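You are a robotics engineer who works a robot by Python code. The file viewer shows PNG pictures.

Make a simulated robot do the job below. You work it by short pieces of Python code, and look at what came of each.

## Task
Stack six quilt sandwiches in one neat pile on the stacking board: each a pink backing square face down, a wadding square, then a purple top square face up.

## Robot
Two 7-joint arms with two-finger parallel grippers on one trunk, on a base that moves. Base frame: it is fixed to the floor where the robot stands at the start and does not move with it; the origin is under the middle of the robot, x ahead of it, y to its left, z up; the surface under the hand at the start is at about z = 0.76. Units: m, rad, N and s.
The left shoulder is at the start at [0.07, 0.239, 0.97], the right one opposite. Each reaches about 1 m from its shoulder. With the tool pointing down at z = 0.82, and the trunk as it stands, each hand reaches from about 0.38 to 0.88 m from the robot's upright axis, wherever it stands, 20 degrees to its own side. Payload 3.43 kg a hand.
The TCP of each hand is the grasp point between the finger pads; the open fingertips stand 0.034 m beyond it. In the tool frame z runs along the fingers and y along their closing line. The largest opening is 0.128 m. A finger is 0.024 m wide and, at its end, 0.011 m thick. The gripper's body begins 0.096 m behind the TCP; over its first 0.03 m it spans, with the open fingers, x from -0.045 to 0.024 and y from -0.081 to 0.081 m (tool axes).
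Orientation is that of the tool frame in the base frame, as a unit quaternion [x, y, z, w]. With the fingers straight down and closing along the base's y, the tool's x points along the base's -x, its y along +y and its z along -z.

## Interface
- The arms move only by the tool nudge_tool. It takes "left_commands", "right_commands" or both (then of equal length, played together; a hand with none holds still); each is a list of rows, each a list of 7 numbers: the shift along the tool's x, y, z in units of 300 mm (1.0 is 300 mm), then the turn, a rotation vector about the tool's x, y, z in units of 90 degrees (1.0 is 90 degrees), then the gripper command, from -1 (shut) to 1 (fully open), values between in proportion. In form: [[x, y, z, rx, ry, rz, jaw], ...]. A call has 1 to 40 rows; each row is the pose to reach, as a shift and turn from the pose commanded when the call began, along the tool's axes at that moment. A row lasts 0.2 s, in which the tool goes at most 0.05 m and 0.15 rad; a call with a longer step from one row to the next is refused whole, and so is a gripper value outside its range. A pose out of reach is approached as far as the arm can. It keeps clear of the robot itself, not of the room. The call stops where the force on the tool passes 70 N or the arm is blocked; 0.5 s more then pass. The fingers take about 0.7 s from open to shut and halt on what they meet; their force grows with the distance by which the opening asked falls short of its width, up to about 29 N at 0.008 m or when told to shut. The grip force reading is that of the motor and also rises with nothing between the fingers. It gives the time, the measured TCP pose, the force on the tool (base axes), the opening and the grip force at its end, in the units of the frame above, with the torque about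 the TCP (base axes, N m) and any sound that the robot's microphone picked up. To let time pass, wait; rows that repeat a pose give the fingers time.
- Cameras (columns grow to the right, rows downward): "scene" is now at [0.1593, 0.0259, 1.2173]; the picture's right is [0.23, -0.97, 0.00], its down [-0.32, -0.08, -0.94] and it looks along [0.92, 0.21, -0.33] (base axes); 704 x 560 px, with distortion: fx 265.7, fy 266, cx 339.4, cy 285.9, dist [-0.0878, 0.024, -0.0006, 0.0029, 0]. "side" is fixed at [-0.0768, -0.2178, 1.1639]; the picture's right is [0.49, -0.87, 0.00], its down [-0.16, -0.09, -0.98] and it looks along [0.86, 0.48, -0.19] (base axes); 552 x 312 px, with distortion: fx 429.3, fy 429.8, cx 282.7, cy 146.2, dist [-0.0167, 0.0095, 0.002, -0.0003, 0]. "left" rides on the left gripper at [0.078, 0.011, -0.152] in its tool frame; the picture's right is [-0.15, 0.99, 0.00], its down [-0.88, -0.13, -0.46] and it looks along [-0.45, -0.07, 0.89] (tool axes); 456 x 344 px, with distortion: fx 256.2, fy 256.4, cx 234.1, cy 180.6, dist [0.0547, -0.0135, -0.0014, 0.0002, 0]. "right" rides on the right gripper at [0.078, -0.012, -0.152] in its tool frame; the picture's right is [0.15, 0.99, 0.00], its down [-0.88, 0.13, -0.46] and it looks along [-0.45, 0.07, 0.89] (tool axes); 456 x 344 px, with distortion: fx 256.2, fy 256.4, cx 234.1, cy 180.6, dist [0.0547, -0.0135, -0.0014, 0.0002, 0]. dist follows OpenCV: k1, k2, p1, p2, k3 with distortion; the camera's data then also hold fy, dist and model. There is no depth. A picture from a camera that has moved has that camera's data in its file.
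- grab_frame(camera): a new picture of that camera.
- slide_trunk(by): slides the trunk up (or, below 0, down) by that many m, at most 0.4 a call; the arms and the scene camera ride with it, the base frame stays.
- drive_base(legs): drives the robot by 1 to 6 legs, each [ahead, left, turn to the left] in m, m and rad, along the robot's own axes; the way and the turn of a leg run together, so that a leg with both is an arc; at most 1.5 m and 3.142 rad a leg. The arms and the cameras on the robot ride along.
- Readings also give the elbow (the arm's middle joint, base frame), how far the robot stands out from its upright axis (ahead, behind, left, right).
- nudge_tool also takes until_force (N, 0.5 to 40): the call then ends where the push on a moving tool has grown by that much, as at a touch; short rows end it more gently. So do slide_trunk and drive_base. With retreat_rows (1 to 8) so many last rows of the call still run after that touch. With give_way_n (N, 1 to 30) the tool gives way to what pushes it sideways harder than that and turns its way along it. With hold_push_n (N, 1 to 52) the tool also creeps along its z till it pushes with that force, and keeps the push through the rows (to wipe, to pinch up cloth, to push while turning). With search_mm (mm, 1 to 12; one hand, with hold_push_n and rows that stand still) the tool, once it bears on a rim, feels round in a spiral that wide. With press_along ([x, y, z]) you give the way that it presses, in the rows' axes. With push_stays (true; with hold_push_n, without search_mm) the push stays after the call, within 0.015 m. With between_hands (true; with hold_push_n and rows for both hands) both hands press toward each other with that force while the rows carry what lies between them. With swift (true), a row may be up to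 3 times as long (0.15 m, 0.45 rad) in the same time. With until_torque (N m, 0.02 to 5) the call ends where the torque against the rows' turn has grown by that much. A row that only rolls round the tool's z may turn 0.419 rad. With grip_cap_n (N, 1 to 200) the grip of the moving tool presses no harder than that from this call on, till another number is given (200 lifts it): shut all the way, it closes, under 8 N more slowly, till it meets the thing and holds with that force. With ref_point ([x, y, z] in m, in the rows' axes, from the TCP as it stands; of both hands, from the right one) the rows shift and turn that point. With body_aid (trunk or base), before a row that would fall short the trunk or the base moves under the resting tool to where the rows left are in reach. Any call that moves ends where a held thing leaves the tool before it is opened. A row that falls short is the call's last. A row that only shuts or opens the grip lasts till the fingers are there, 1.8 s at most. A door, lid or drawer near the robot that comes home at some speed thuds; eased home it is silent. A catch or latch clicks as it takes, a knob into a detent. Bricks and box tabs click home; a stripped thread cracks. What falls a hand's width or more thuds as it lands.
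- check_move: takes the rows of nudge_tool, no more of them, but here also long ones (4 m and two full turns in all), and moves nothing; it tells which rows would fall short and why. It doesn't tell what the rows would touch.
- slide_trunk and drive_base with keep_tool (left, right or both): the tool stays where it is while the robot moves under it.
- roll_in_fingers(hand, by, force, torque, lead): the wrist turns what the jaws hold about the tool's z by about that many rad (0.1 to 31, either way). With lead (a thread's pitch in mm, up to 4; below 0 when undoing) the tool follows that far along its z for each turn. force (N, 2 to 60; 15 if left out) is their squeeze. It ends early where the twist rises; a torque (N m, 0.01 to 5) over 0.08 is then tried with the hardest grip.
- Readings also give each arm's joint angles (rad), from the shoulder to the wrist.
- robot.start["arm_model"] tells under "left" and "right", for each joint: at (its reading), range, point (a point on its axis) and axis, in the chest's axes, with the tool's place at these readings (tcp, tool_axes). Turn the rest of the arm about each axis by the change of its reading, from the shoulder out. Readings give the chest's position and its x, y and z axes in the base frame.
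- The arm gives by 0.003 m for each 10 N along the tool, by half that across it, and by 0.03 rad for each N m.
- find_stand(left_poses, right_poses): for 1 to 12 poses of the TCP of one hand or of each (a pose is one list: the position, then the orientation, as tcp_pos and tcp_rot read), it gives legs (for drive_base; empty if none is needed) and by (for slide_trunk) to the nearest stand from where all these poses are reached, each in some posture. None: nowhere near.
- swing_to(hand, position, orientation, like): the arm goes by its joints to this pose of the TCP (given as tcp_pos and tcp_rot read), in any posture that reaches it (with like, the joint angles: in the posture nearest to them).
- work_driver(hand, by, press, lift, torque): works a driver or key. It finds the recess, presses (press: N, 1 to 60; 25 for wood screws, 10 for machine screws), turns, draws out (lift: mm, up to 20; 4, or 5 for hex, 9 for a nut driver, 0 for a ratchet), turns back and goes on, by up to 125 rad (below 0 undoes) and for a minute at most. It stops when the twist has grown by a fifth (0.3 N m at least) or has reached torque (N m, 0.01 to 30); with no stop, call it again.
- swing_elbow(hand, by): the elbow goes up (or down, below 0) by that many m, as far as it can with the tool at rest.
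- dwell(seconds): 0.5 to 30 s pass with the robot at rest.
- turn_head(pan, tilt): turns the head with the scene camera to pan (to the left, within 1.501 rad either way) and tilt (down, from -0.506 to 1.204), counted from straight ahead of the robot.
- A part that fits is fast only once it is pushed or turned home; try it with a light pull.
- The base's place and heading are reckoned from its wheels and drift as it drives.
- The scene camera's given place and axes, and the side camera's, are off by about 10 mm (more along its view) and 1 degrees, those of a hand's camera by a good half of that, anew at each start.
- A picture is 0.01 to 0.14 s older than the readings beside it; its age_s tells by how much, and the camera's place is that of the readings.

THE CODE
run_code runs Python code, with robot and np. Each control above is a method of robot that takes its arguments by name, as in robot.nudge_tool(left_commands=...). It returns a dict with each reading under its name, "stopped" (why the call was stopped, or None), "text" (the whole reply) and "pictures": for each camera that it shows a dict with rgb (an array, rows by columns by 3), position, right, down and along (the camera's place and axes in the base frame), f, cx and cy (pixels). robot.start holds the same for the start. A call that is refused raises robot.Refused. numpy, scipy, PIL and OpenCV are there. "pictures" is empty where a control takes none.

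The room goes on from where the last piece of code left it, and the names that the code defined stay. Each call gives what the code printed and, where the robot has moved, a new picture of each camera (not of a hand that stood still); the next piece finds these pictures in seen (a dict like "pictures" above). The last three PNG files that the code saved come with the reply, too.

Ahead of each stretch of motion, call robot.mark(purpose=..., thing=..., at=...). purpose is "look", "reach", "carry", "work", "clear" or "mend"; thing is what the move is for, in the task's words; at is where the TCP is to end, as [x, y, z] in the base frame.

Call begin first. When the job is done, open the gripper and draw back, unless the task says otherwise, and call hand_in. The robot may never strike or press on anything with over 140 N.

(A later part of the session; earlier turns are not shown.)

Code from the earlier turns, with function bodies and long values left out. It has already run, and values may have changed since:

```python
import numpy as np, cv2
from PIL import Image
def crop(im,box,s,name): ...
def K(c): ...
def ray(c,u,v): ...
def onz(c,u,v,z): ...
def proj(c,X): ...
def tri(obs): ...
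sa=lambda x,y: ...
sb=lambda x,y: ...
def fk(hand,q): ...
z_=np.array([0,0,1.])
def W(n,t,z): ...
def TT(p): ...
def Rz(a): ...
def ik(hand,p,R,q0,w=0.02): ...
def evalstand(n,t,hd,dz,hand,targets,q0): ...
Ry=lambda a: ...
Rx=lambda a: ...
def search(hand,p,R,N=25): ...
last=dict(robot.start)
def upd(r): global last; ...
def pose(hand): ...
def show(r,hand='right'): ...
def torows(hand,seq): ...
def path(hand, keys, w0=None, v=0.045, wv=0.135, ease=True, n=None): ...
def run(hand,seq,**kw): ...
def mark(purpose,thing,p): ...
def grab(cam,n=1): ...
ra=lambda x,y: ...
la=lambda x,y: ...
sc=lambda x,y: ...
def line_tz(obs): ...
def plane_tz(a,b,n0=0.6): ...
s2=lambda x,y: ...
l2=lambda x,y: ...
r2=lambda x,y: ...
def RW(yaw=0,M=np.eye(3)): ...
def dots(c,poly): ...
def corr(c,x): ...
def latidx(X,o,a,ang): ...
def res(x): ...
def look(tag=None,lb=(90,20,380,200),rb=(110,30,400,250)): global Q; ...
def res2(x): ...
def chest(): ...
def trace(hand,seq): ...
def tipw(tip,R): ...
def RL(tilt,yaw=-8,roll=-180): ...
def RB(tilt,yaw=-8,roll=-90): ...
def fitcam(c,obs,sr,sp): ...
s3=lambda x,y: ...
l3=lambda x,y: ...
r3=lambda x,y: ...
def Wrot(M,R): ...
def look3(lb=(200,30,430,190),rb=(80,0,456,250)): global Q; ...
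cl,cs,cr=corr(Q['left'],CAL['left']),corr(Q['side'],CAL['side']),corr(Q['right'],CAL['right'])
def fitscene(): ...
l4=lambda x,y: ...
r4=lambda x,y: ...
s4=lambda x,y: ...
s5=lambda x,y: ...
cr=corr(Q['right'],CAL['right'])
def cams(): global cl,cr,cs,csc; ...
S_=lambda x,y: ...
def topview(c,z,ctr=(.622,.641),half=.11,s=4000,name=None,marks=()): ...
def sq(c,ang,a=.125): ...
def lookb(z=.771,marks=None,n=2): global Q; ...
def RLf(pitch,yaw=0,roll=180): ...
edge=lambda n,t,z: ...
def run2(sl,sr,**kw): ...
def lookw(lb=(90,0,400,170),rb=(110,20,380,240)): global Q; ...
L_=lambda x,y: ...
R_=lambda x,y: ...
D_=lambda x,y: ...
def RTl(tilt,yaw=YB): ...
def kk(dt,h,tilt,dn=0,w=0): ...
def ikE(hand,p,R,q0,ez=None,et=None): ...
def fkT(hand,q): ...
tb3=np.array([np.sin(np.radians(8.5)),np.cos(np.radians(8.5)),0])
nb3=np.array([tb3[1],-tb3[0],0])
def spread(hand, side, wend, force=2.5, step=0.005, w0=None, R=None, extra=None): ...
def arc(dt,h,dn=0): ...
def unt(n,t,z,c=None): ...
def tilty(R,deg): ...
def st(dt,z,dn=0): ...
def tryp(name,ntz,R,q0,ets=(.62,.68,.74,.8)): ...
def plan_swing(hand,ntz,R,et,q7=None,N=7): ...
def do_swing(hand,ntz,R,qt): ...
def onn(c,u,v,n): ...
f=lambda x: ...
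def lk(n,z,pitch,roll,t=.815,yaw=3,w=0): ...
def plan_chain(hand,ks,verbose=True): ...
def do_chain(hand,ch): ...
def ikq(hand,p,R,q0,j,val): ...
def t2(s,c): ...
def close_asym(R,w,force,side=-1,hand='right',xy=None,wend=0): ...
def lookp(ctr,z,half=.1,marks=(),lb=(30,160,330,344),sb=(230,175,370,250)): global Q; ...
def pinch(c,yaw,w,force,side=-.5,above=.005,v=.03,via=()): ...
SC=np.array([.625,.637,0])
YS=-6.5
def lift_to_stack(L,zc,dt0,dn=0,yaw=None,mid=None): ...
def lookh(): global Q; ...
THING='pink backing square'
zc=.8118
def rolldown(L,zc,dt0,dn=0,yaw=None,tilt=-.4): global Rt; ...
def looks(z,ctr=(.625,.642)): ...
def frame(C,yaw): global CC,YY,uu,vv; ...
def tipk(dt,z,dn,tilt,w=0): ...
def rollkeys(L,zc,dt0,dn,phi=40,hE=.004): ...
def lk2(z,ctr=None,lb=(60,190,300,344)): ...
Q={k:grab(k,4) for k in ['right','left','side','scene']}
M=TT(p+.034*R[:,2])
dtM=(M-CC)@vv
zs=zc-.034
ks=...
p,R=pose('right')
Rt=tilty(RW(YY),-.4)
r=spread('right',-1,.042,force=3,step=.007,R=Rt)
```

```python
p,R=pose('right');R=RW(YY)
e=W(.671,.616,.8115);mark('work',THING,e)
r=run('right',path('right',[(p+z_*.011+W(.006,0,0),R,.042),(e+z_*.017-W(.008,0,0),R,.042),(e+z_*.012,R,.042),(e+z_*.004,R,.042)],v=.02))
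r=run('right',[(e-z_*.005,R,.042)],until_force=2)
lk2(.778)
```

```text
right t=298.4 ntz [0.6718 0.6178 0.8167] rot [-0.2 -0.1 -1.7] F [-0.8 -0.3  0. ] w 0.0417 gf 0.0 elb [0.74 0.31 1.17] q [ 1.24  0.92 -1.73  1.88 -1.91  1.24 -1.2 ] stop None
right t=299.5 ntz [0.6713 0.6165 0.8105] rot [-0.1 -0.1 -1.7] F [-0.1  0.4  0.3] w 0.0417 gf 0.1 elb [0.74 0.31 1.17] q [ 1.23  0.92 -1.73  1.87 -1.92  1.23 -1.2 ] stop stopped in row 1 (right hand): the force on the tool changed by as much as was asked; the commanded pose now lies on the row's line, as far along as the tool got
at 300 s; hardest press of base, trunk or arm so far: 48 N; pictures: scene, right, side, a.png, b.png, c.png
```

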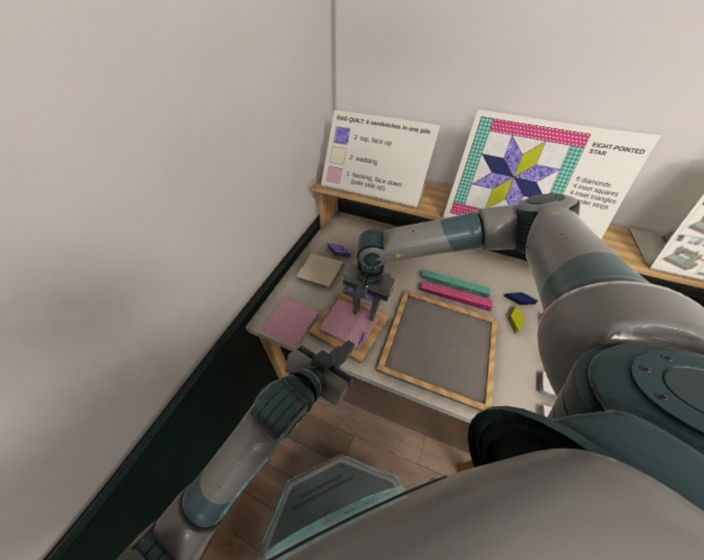

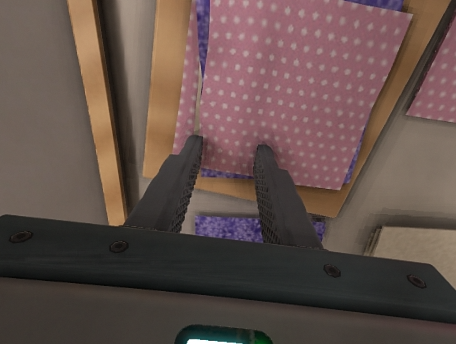

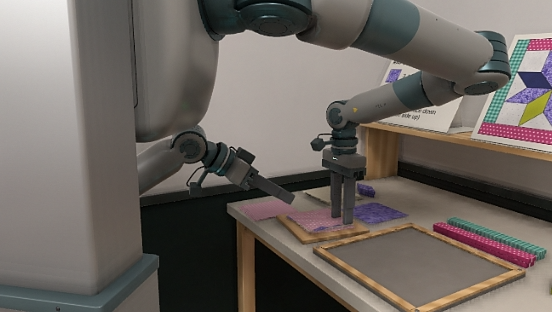

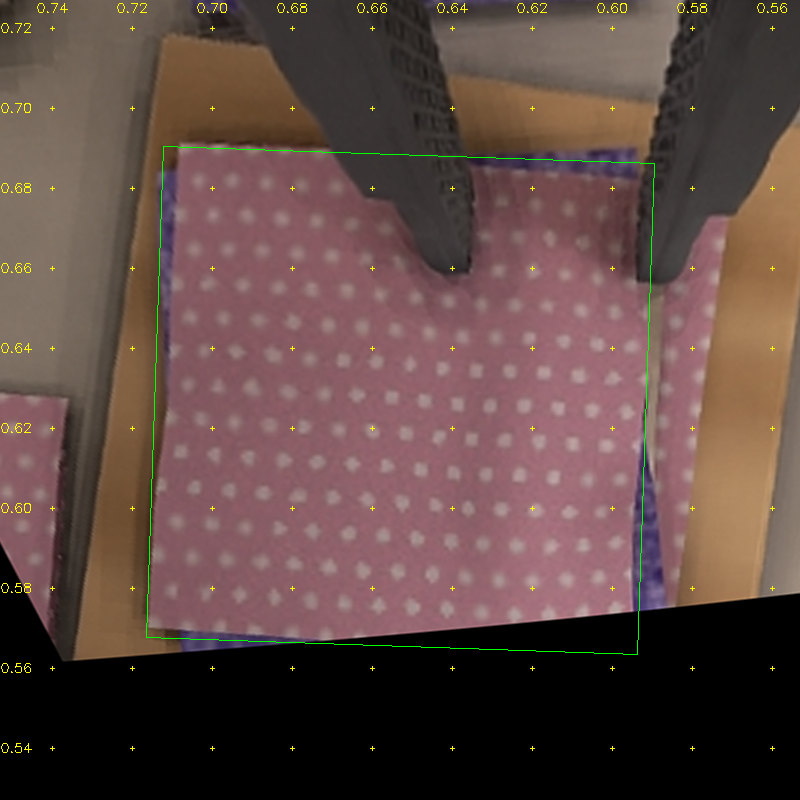

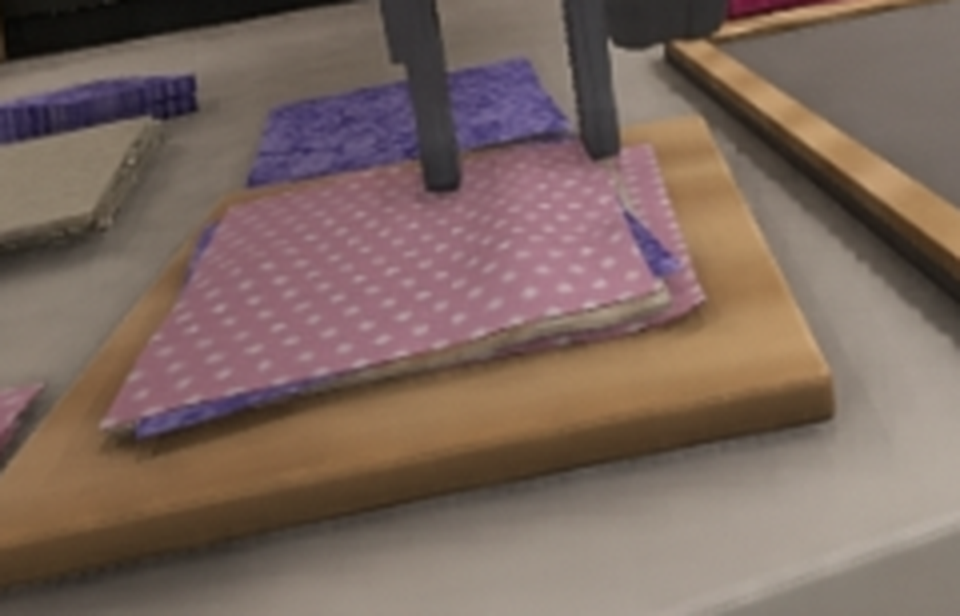

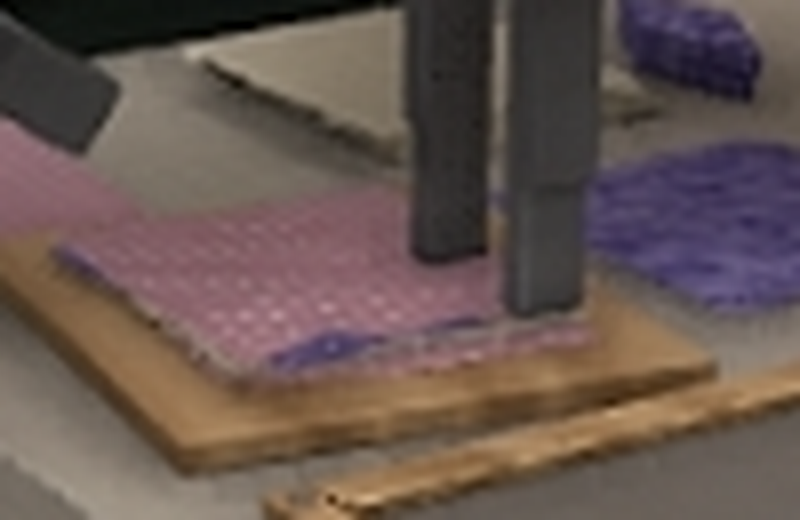

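```python
THING='wadding square'
p,R=pose('right');e=W(.79,.803,.855)
seq=path('right',[(p+z_*.025,R,.044),(W(.72,.70,.862),RW(-3),.048),(e,RW(-4),.048)],v=.035)
c=robot.check_move(right_commands=torows('right',seq+[(W(.79,.803,.805),RW(-4),.048)]));print(c['text'][:300])
if 'every row is in reach' in c['text']:
    mark('reach',THING,W(.79,.803,.808));r=run('right',seq);lookp((.787,.82),.774,lb=(0,170,300,344))
```

```text
every row is in reach
right t=302.0 ntz [0.7928 0.8009 0.8568] rot [-0.1  0.2 -4. ] F [-0.3  0.3 -0.3] w 0.0475 gf 0.0 elb [0.71 0.48 1.18] q [ 1.33  0.52 -1.61  1.03 -1.67  1.33 -1.66] stop None
at 302 s; hardest press of base, trunk or arm so far: 48 N; pictures: scene, right, side, a.png, b.png, c.png
```

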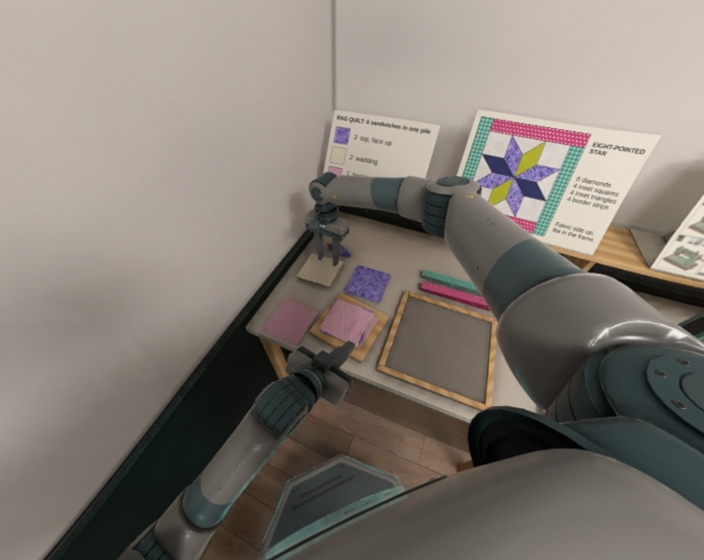

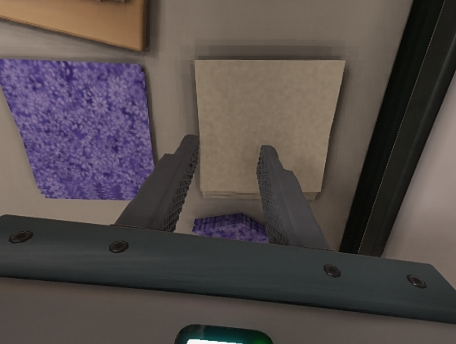

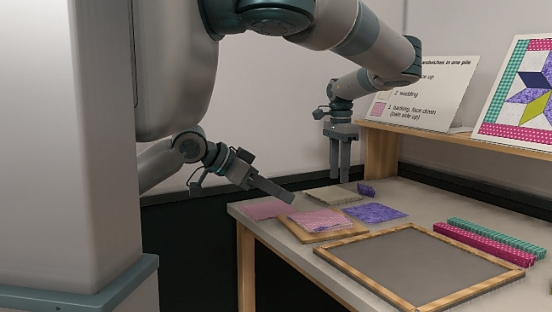

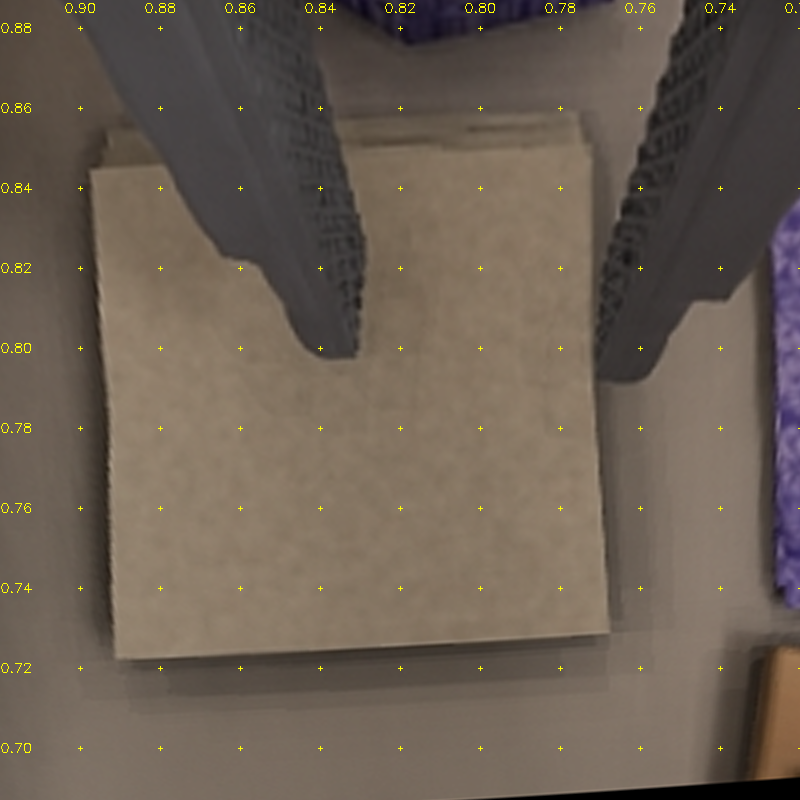

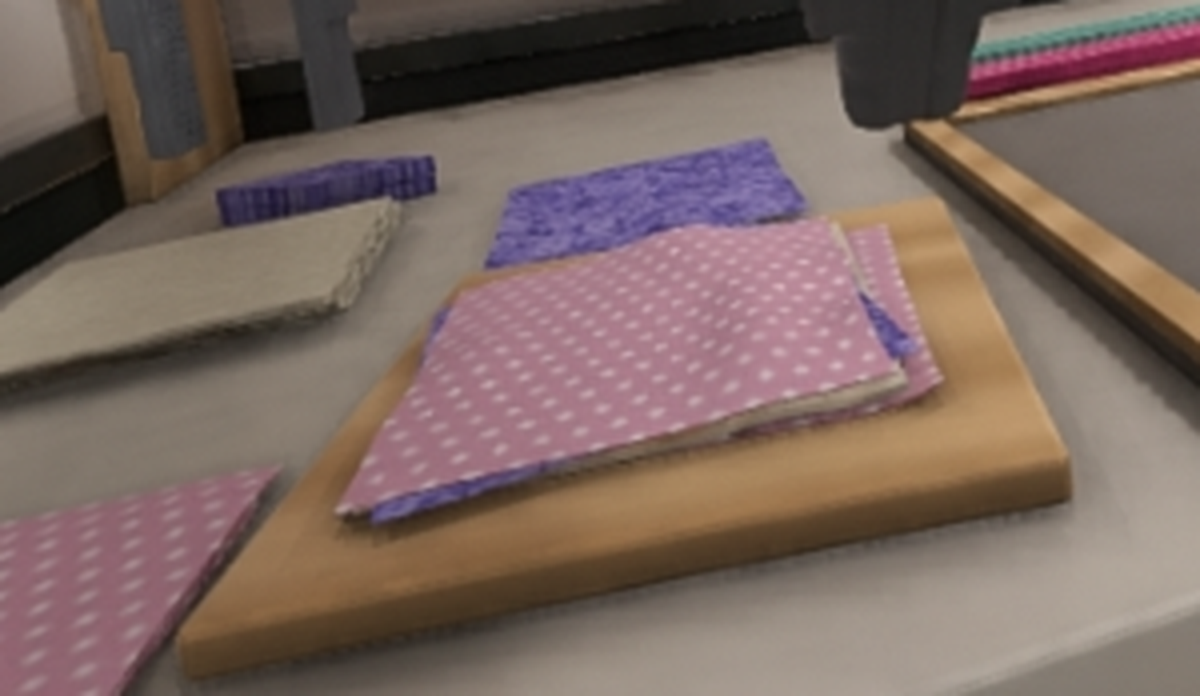

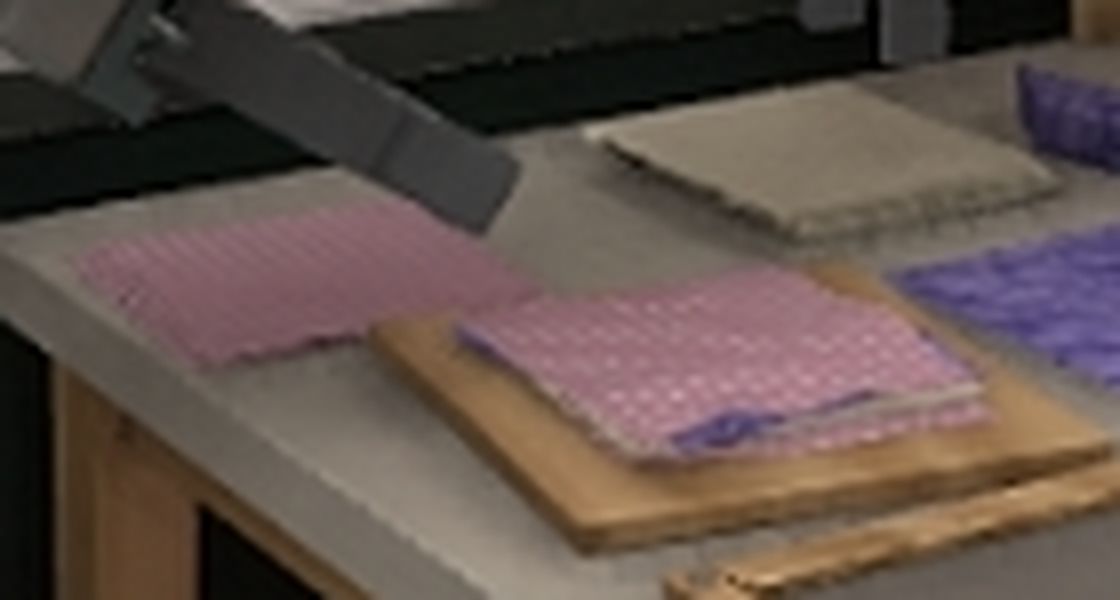

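```python
mark('reach',THING,W(.7883,.805,.808))
r=pinch((.7883,.805,.808),2.8,.048,3,side=-.5)
lookp((.787,.82),.774,lb=(0,170,300,344))
```

```text
right t=303.0 ntz [0.7868 0.805  0.8127] rot [ 0.1 -0.3  2.7] F [-0.3 -0.1 -0.2] w 0.0475 gf 0.1 elb [0.69 0.49 1.16] q [ 1.27  0.48 -1.62  0.97 -1.7   1.27 -1.79] stop None
right t=304.2 ntz [0.7869 0.8072 0.8079] rot [ 0.2 -0.2  2.7] F [0.  0.5 0.6] w 0.0475 gf 0.1 elb [0.69 0.49 1.15] q [ 1.27  0.47 -1.62  0.95 -1.69  1.26 -1.8 ] stop stopped in row 1 (right hand): the force on the tool changed by as much as was asked; the commanded pose now lies on the row's line, as far along as the tool got
right t=306.5 ntz [0.7886 0.8148 0.8062] rot [-0.1  0.1  2.6] F [-0.1 -1.2  2.7] w 0.0035 gf 28.9 elb [0.69 0.51 1.15] q [ 1.27  0.44 -1.61  0.89 -1.68  1.26 -1.83] stop None
at 307 s; hardest press of base, trunk or arm so far: 48 N; pictures: scene, right, side, a.png, b.png, c.png
```

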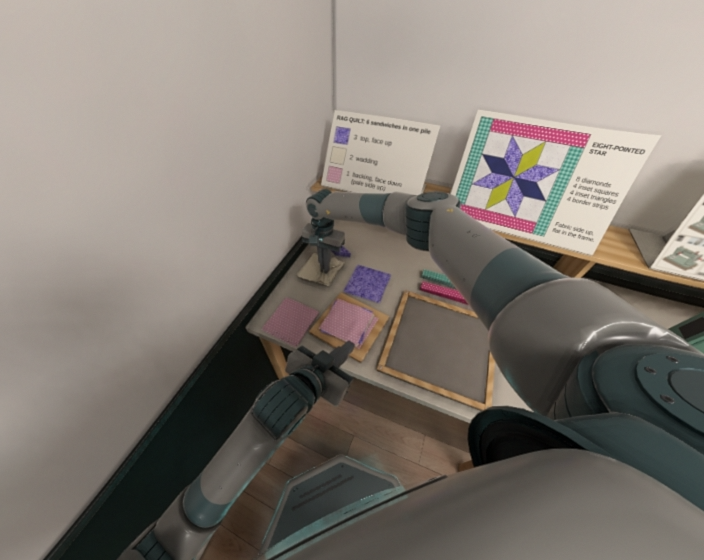

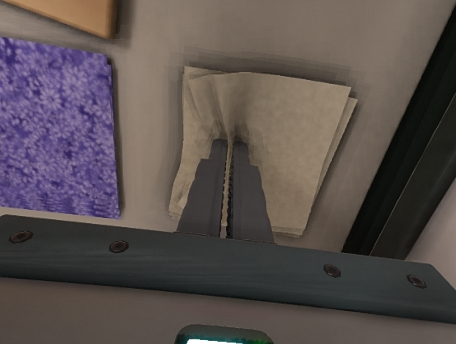

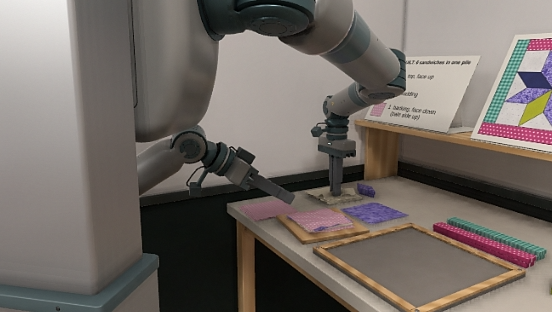

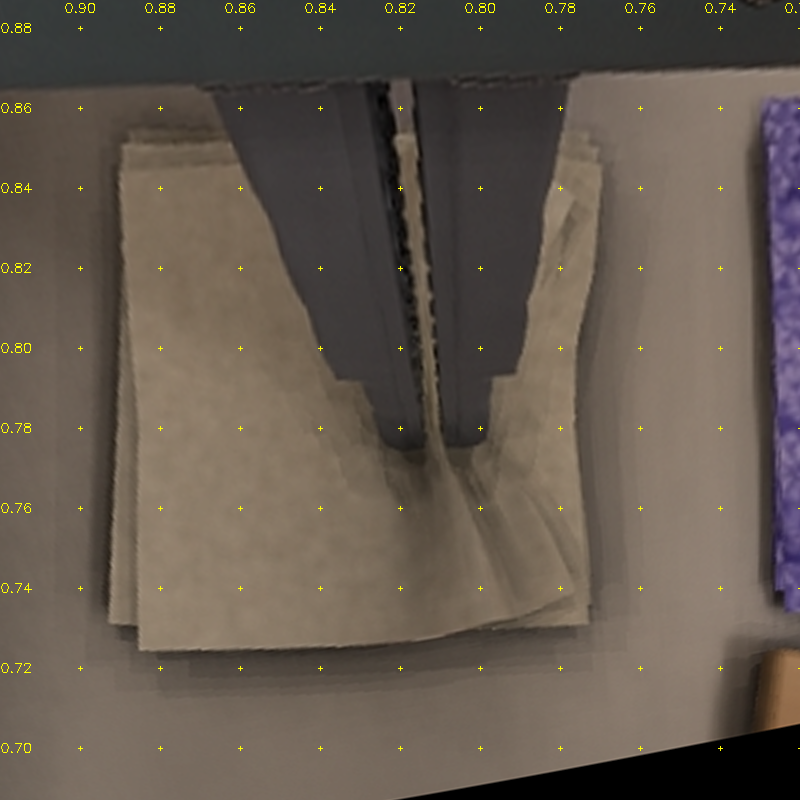

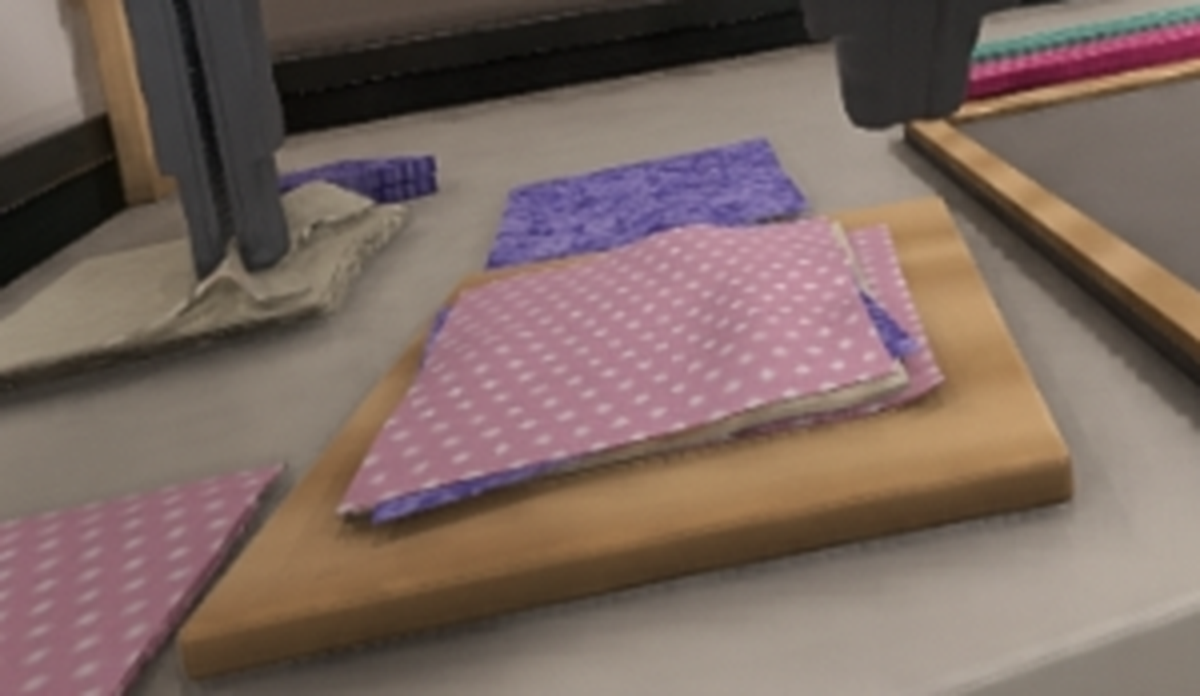

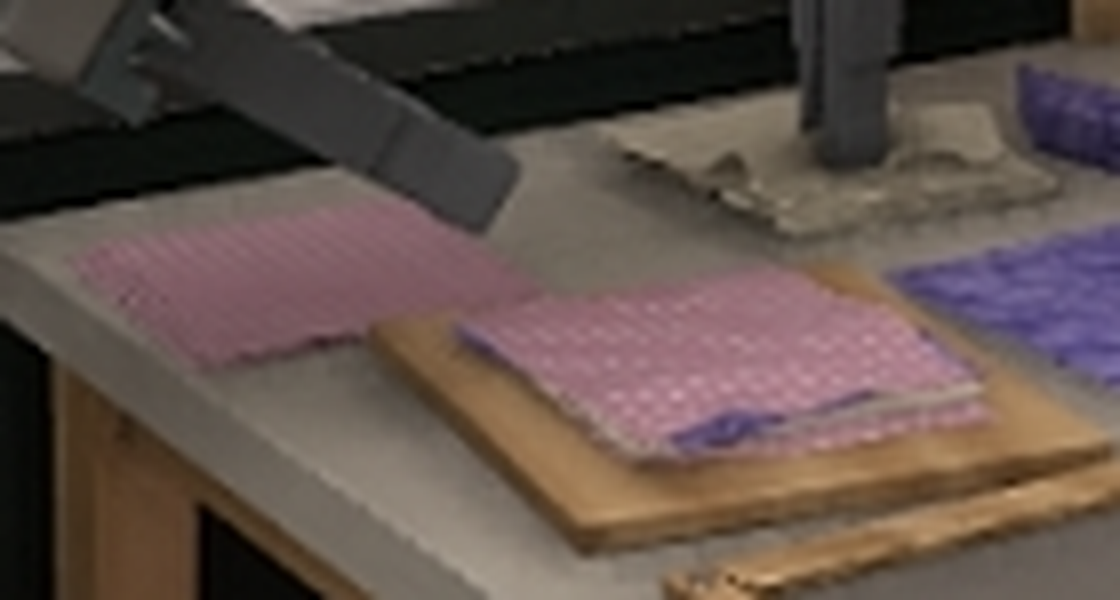

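```python
def frame(C,yaw):
    global CC,YY,uu,vv,SC,YS,tb3,nb3
    CC=np.array([C[0],C[1],0.]);YY=yaw;uu=Rz(yaw)[:,0];vv=Rz(yaw)[:,1];SC=CC;YS=yaw;tb3=vv;nb3=uu
frame((.626,.650),-3)
L=.0745;zc=.8142;dt0=.0615-.009;dn=0
r=lift_to_stack(L,zc,dt0+.002,dn,YY);lookh()
```

```text
right t=309.4 ntz [0.6297 0.704  0.8964] rot [-0.1  0.2 -2.7] F [ 0.1  0.3 -0.3] w 0.0035 gf 28.6 elb [0.74 0.39 1.19] q [ 1.34  0.75 -1.63  1.86 -1.79  1.42 -1.09] stop None
at 309 s; hardest press of base, trunk or arm so far: 48 N; pictures: scene, right, side, a.png, b.png, c.png
```

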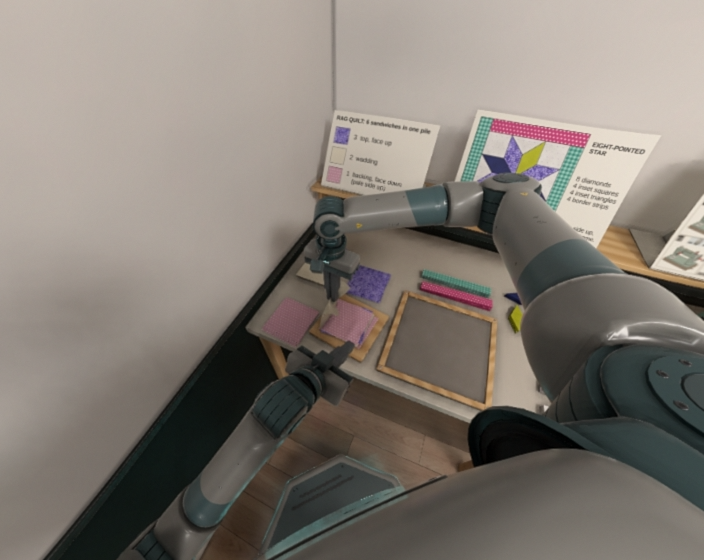

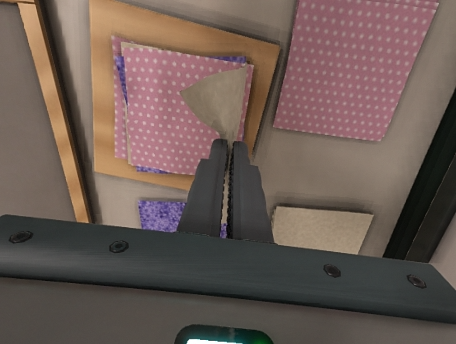

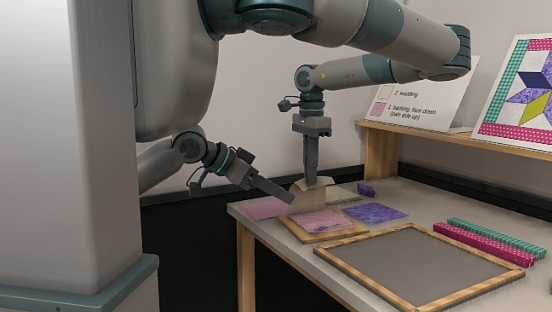

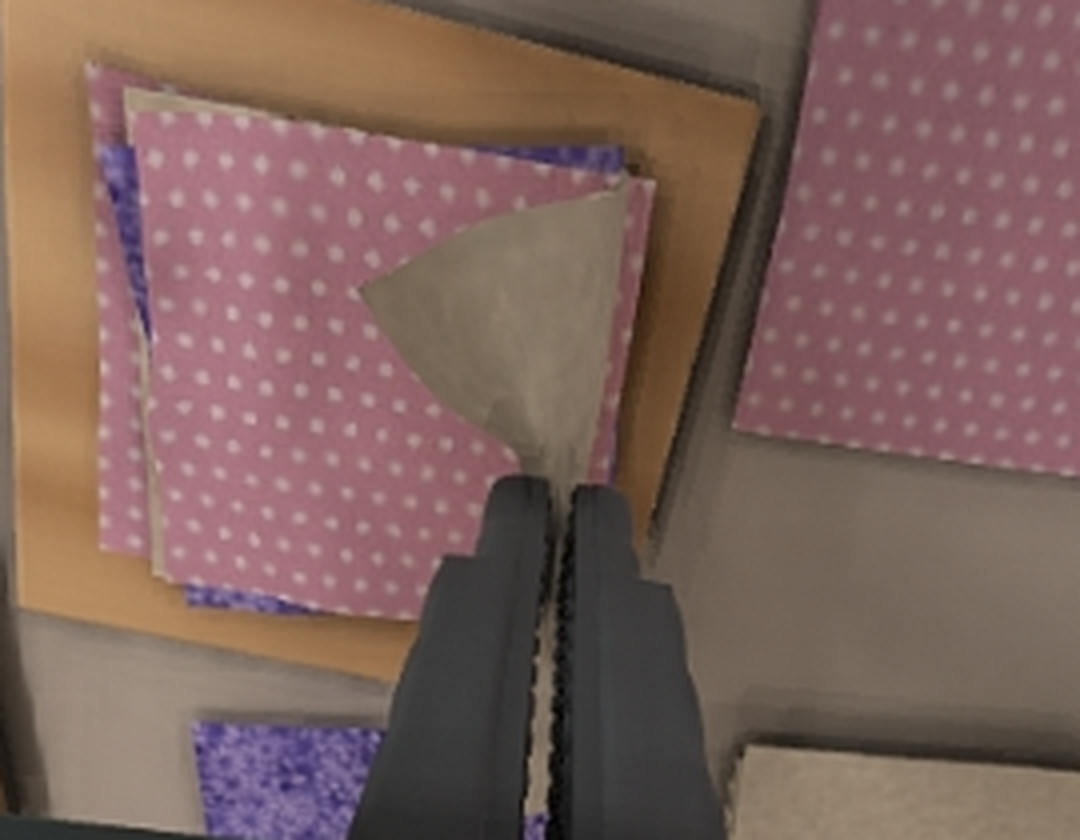

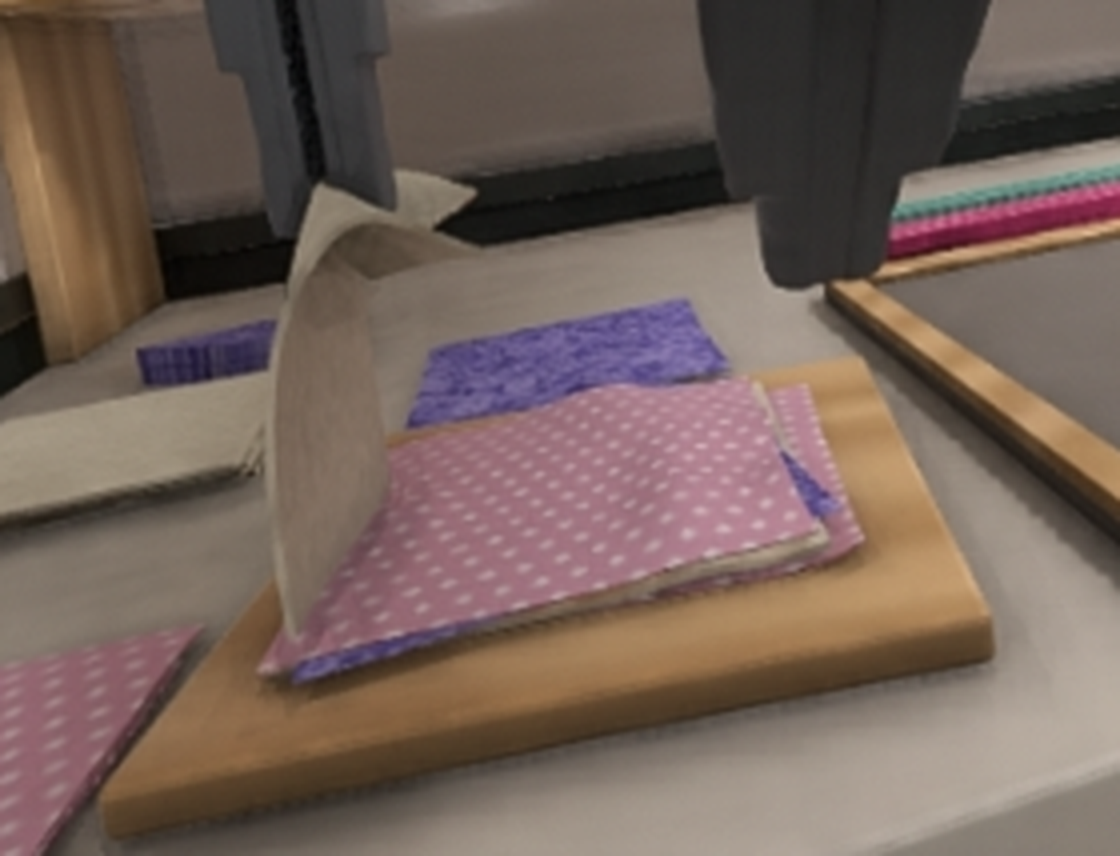

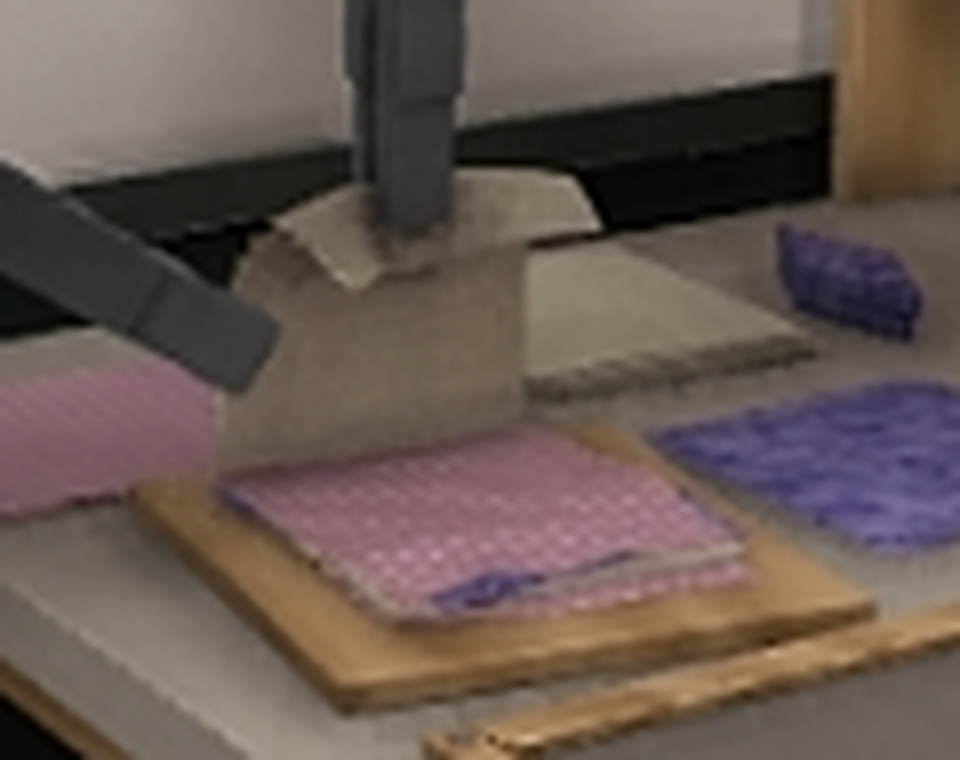

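```python
hA=lambda x,y:(cr,90+x/4-.5,20+y/4-.5)
hB=lambda x,y:(cl,455-(20+x/4-.5),343-(130+y/4-.5))
hC=lambda x,y:(cs,260+x/8-.5,155+y/8-.5)
def T3(*o):
    X,e=tri(o);print(TT(X).round(4),e);return TT(X)
T3(hA(627,183),hB(292,640));T3(hA(627,183),hB(292,640),hC(218,478));T3(hB(388,495),hC(525,425))
print('pink');T3(hA(657,181),hB(259,672));T3(hA(133,112),hB(822,527))
for uv in [(657,181),(133,112),(168,578)]: print(TT(onz(*hA(*uv),.778)).round(4))
print(sq(CC,YY,.123))
```

```text
[0.5682 0.7123 0.7808] [0.0012, 0.0012]
[0.5668 0.7126 0.7805] [0.0014, 0.002, 0.0023]
[0.6868 0.7159 0.7695] [0.0048, 0.0048]
pink
[0.5674 0.7196 0.7761] [0.0013, 0.0013]
[0.5641 0.5948 0.7765] [0.0033, 0.0033]
[0.5669 0.7207 0.778 ]
[0.564  0.5989 0.778 ]
[0.6802 0.5951 0.778 ]
[[0.6906 0.7082]
 [0.6842 0.5854]
 [0.5614 0.5918]
 [0.5678 0.7146]]
at 309 s; hardest press of base, trunk or arm so far: 48 N; pictures: none, as the robot has not moved
```

```python
r=rolldown(L,zc,dt0,dn,YY);lk2(.780)
```

```text
right t=311.9 ntz [0.6231 0.6272 0.8196] rot [-0.3 -0.2 -3. ] F [0.8 0.4 0. ] w 0.0035 gf 28.8 elb [0.74 0.33 1.16] q [ 1.22  0.87 -1.71  1.97 -1.96  1.3  -1.04] stop None
at 312 s; hardest press of base, trunk or arm so far: 48 N; pictures: scene, right, side, a.png, b.png, c.png
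```

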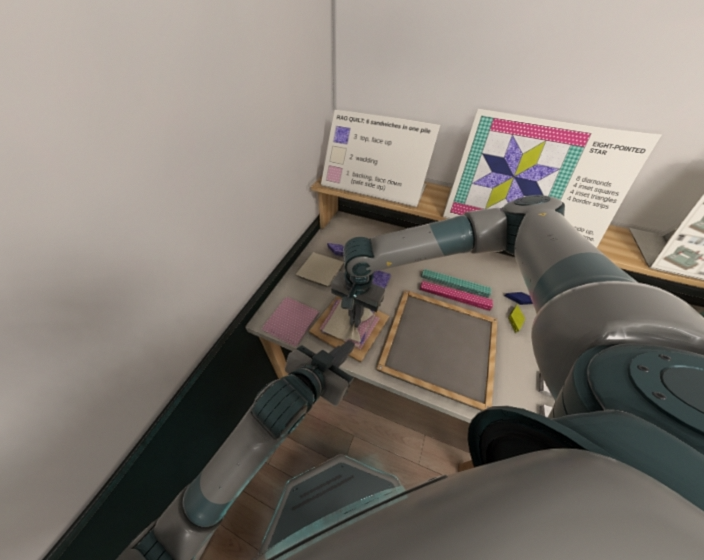

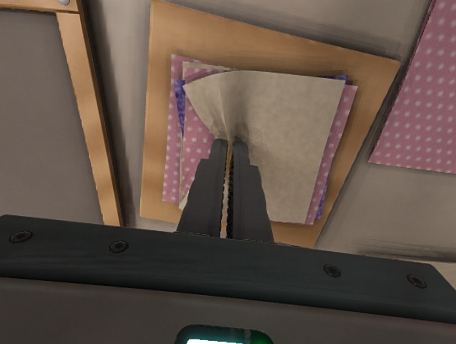

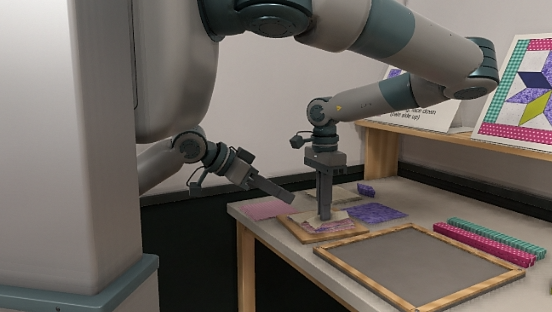

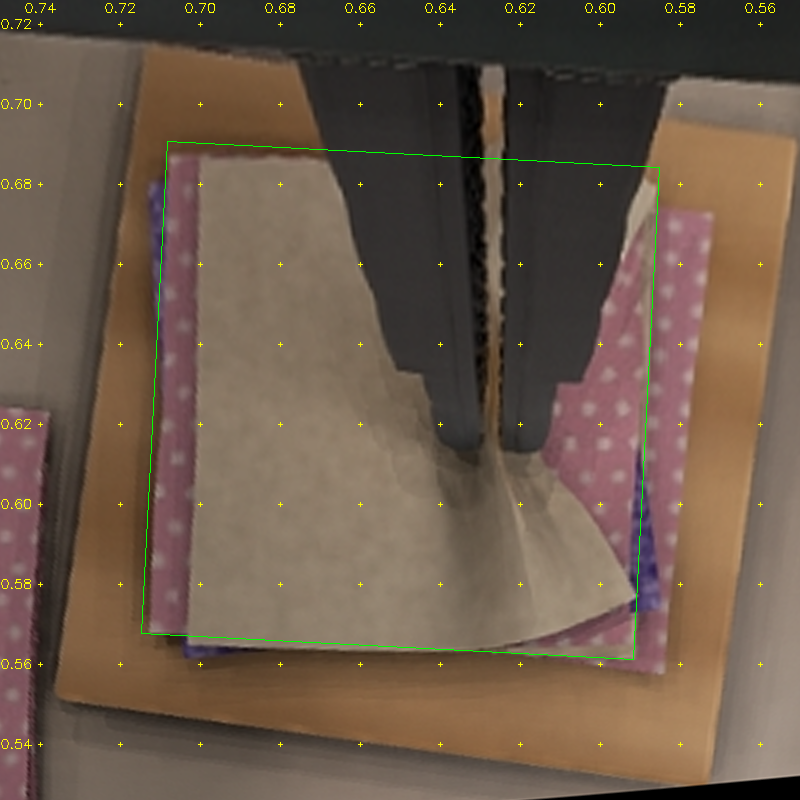

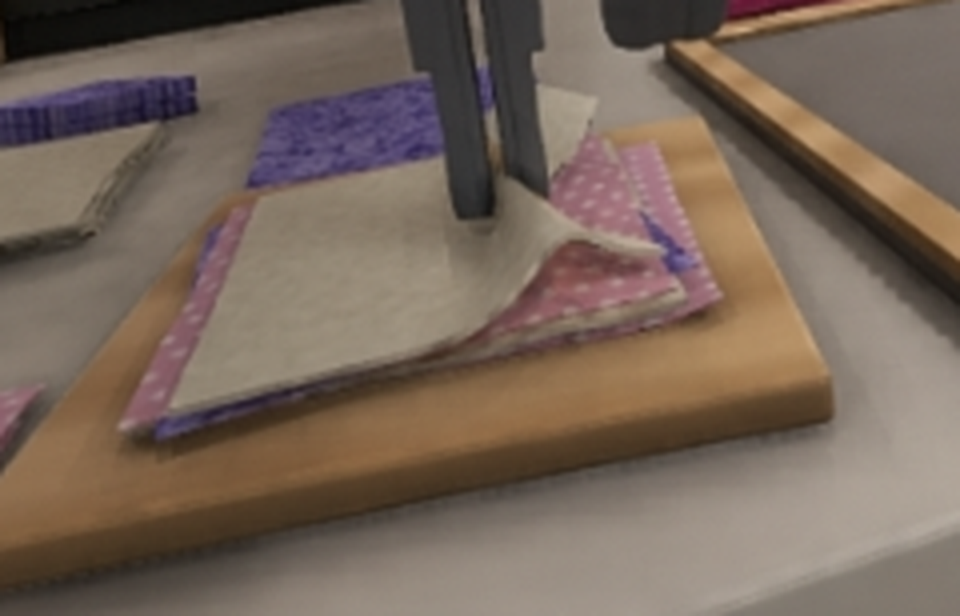

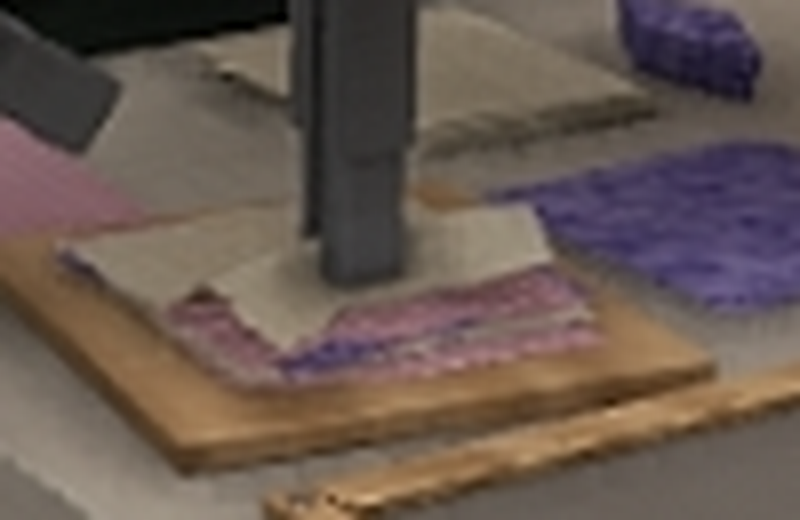

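```python
def land(wend,force=3,step=.006):
    p,R=pose('right');mark('work',THING,p-R[:,1]*wend/2-z_*.005)
    r=run('right',[(p-z_*.010,Rt,0)],until_force=1.5)
    print('contact',TT(r['right_tcp_pos'])[2],'expected',zc)
    if TT(r['right_tcp_pos'])[2]>zc+.003: print('HIGH CONTACT');return r
    return spread('right',-1,wend,force=force,step=step,R=Rt)
r=land(.044);lk2(.780)
```

```text
right t=313.1 ntz [0.6238 0.6273 0.8146] rot [-0.3 -0.1 -2.9] F [-0.5  0.5  1.5] w 0.0035 gf 28.8 elb [0.74 0.33 1.16] q [ 1.21  0.87 -1.71  1.96 -1.96  1.29 -1.05] stop stopped in row 1 (right hand): the force on the tool changed by as much as was asked; the commanded pose now lies on the row's line, as far along as the tool got
contact 0.8146 expected 0.8142
right t=314.9 ntz [0.6233 0.6082 0.8134] rot [-0.1 -0.1 -3.3] F [-0.1 -0.1  2.5] w 0.0441 gf 0.0 elb [0.74 0.31 1.16] q [ 1.2   0.91 -1.72  2.   -1.98  1.28 -1.04] stop None
at 315 s; hardest press of base, trunk or arm so far: 48 N; pictures: scene, right, side, a.png, b.png, c.png
```

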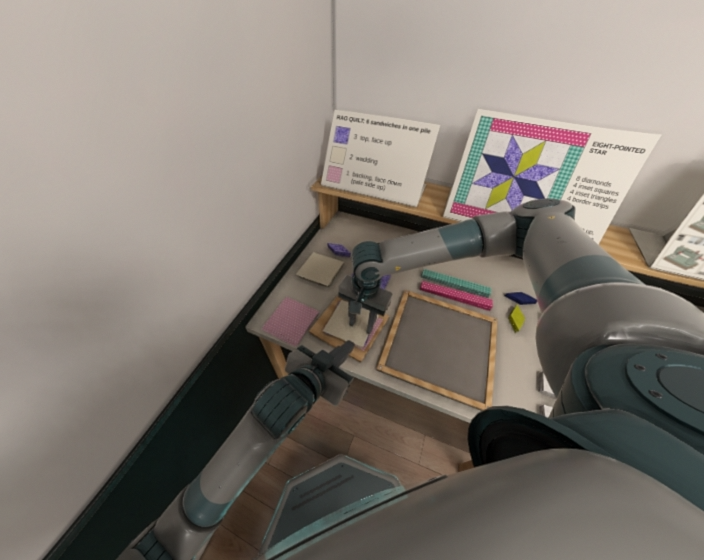

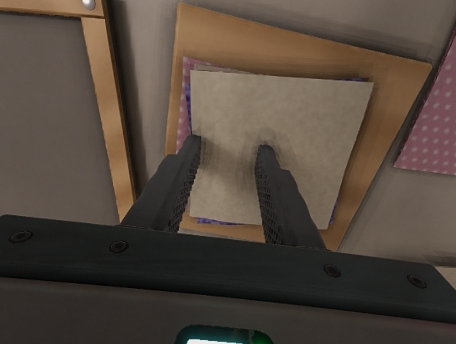

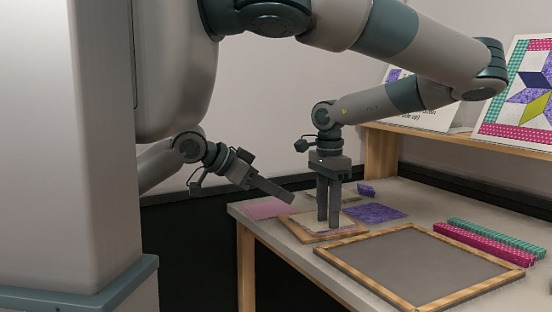

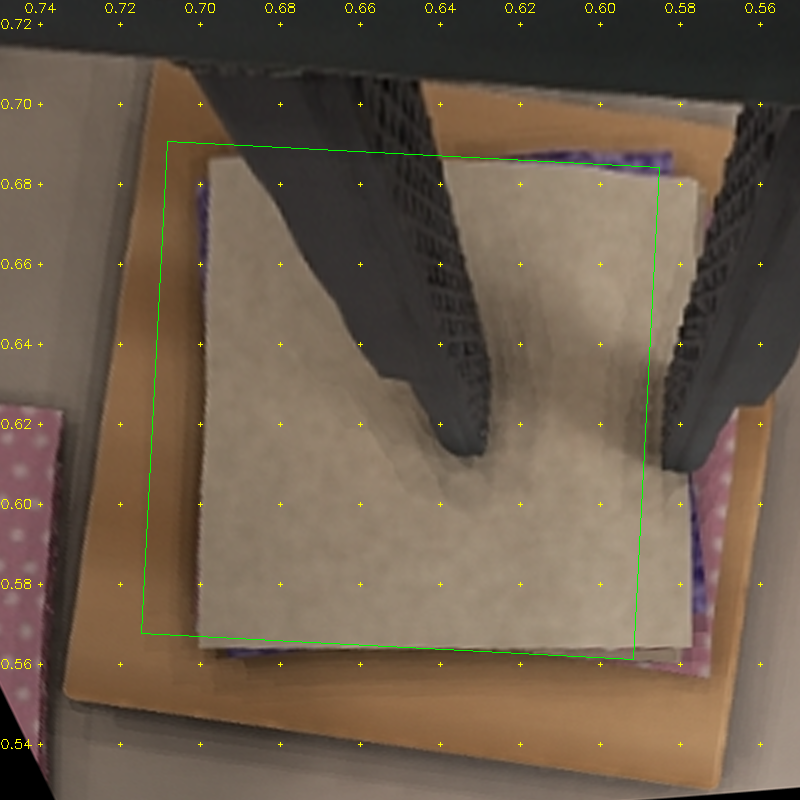

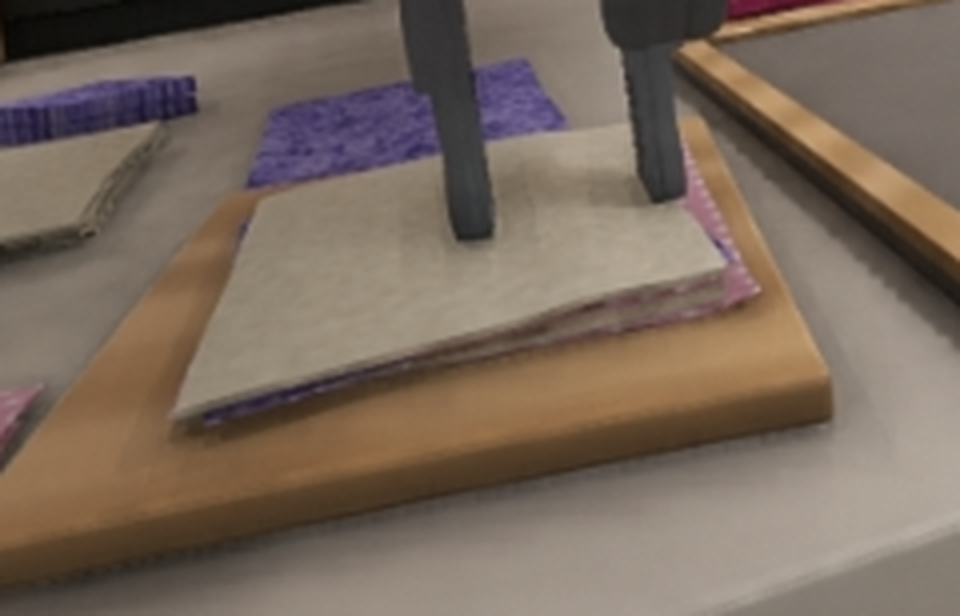

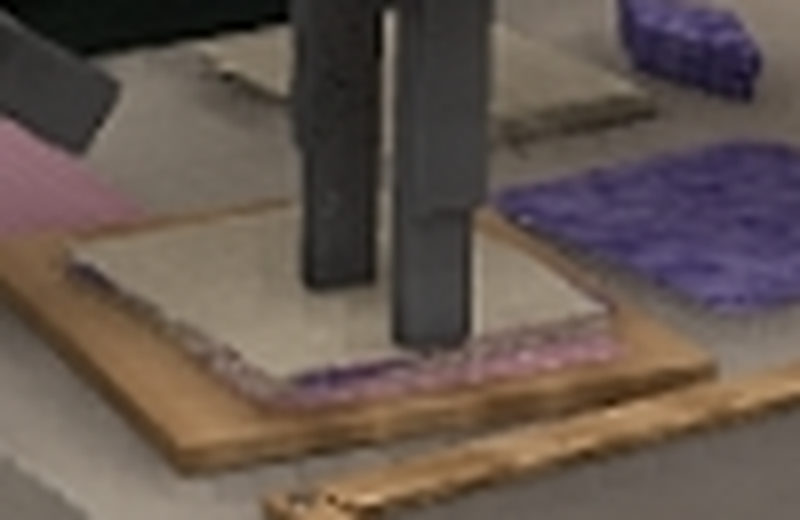

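```python
def dragk(C0,d,dyaw,n=5):
    p,R=pose('right');w=last['right_width'];c=W(C0[0],C0[1],p[2]);out=[]
    for f in (1-np.cos(np.linspace(0,np.pi,n+1)[1:]))/2:
        M=Rz(dyaw*f);out.append((c+M@(p-c)+W(d[0],d[1],0)*f,M@R,w))
    return out
seq=dragk((.624,.638),(.001,.016),-4);mark('work','pile of sandwiches',seq[-1][0])
r=run('right',seq,hold_push_n=2.5)
frame((.625,.654),-5);lk2(.780)
```

```text
right t=316.5 ntz [0.6202 0.625  0.8136] rot [-0.8  0.1 -7.3] F [-1.  -0.8  1.5] w 0.0441 gf 0.1 elb [0.74 0.33 1.16] q [ 1.2   0.87 -1.7   1.97 -1.96  1.3  -0.97] stop None
at 316 s; hardest press of base, trunk or arm so far: 48 N; pictures: scene, right, side, a.png, b.png, c.png
```

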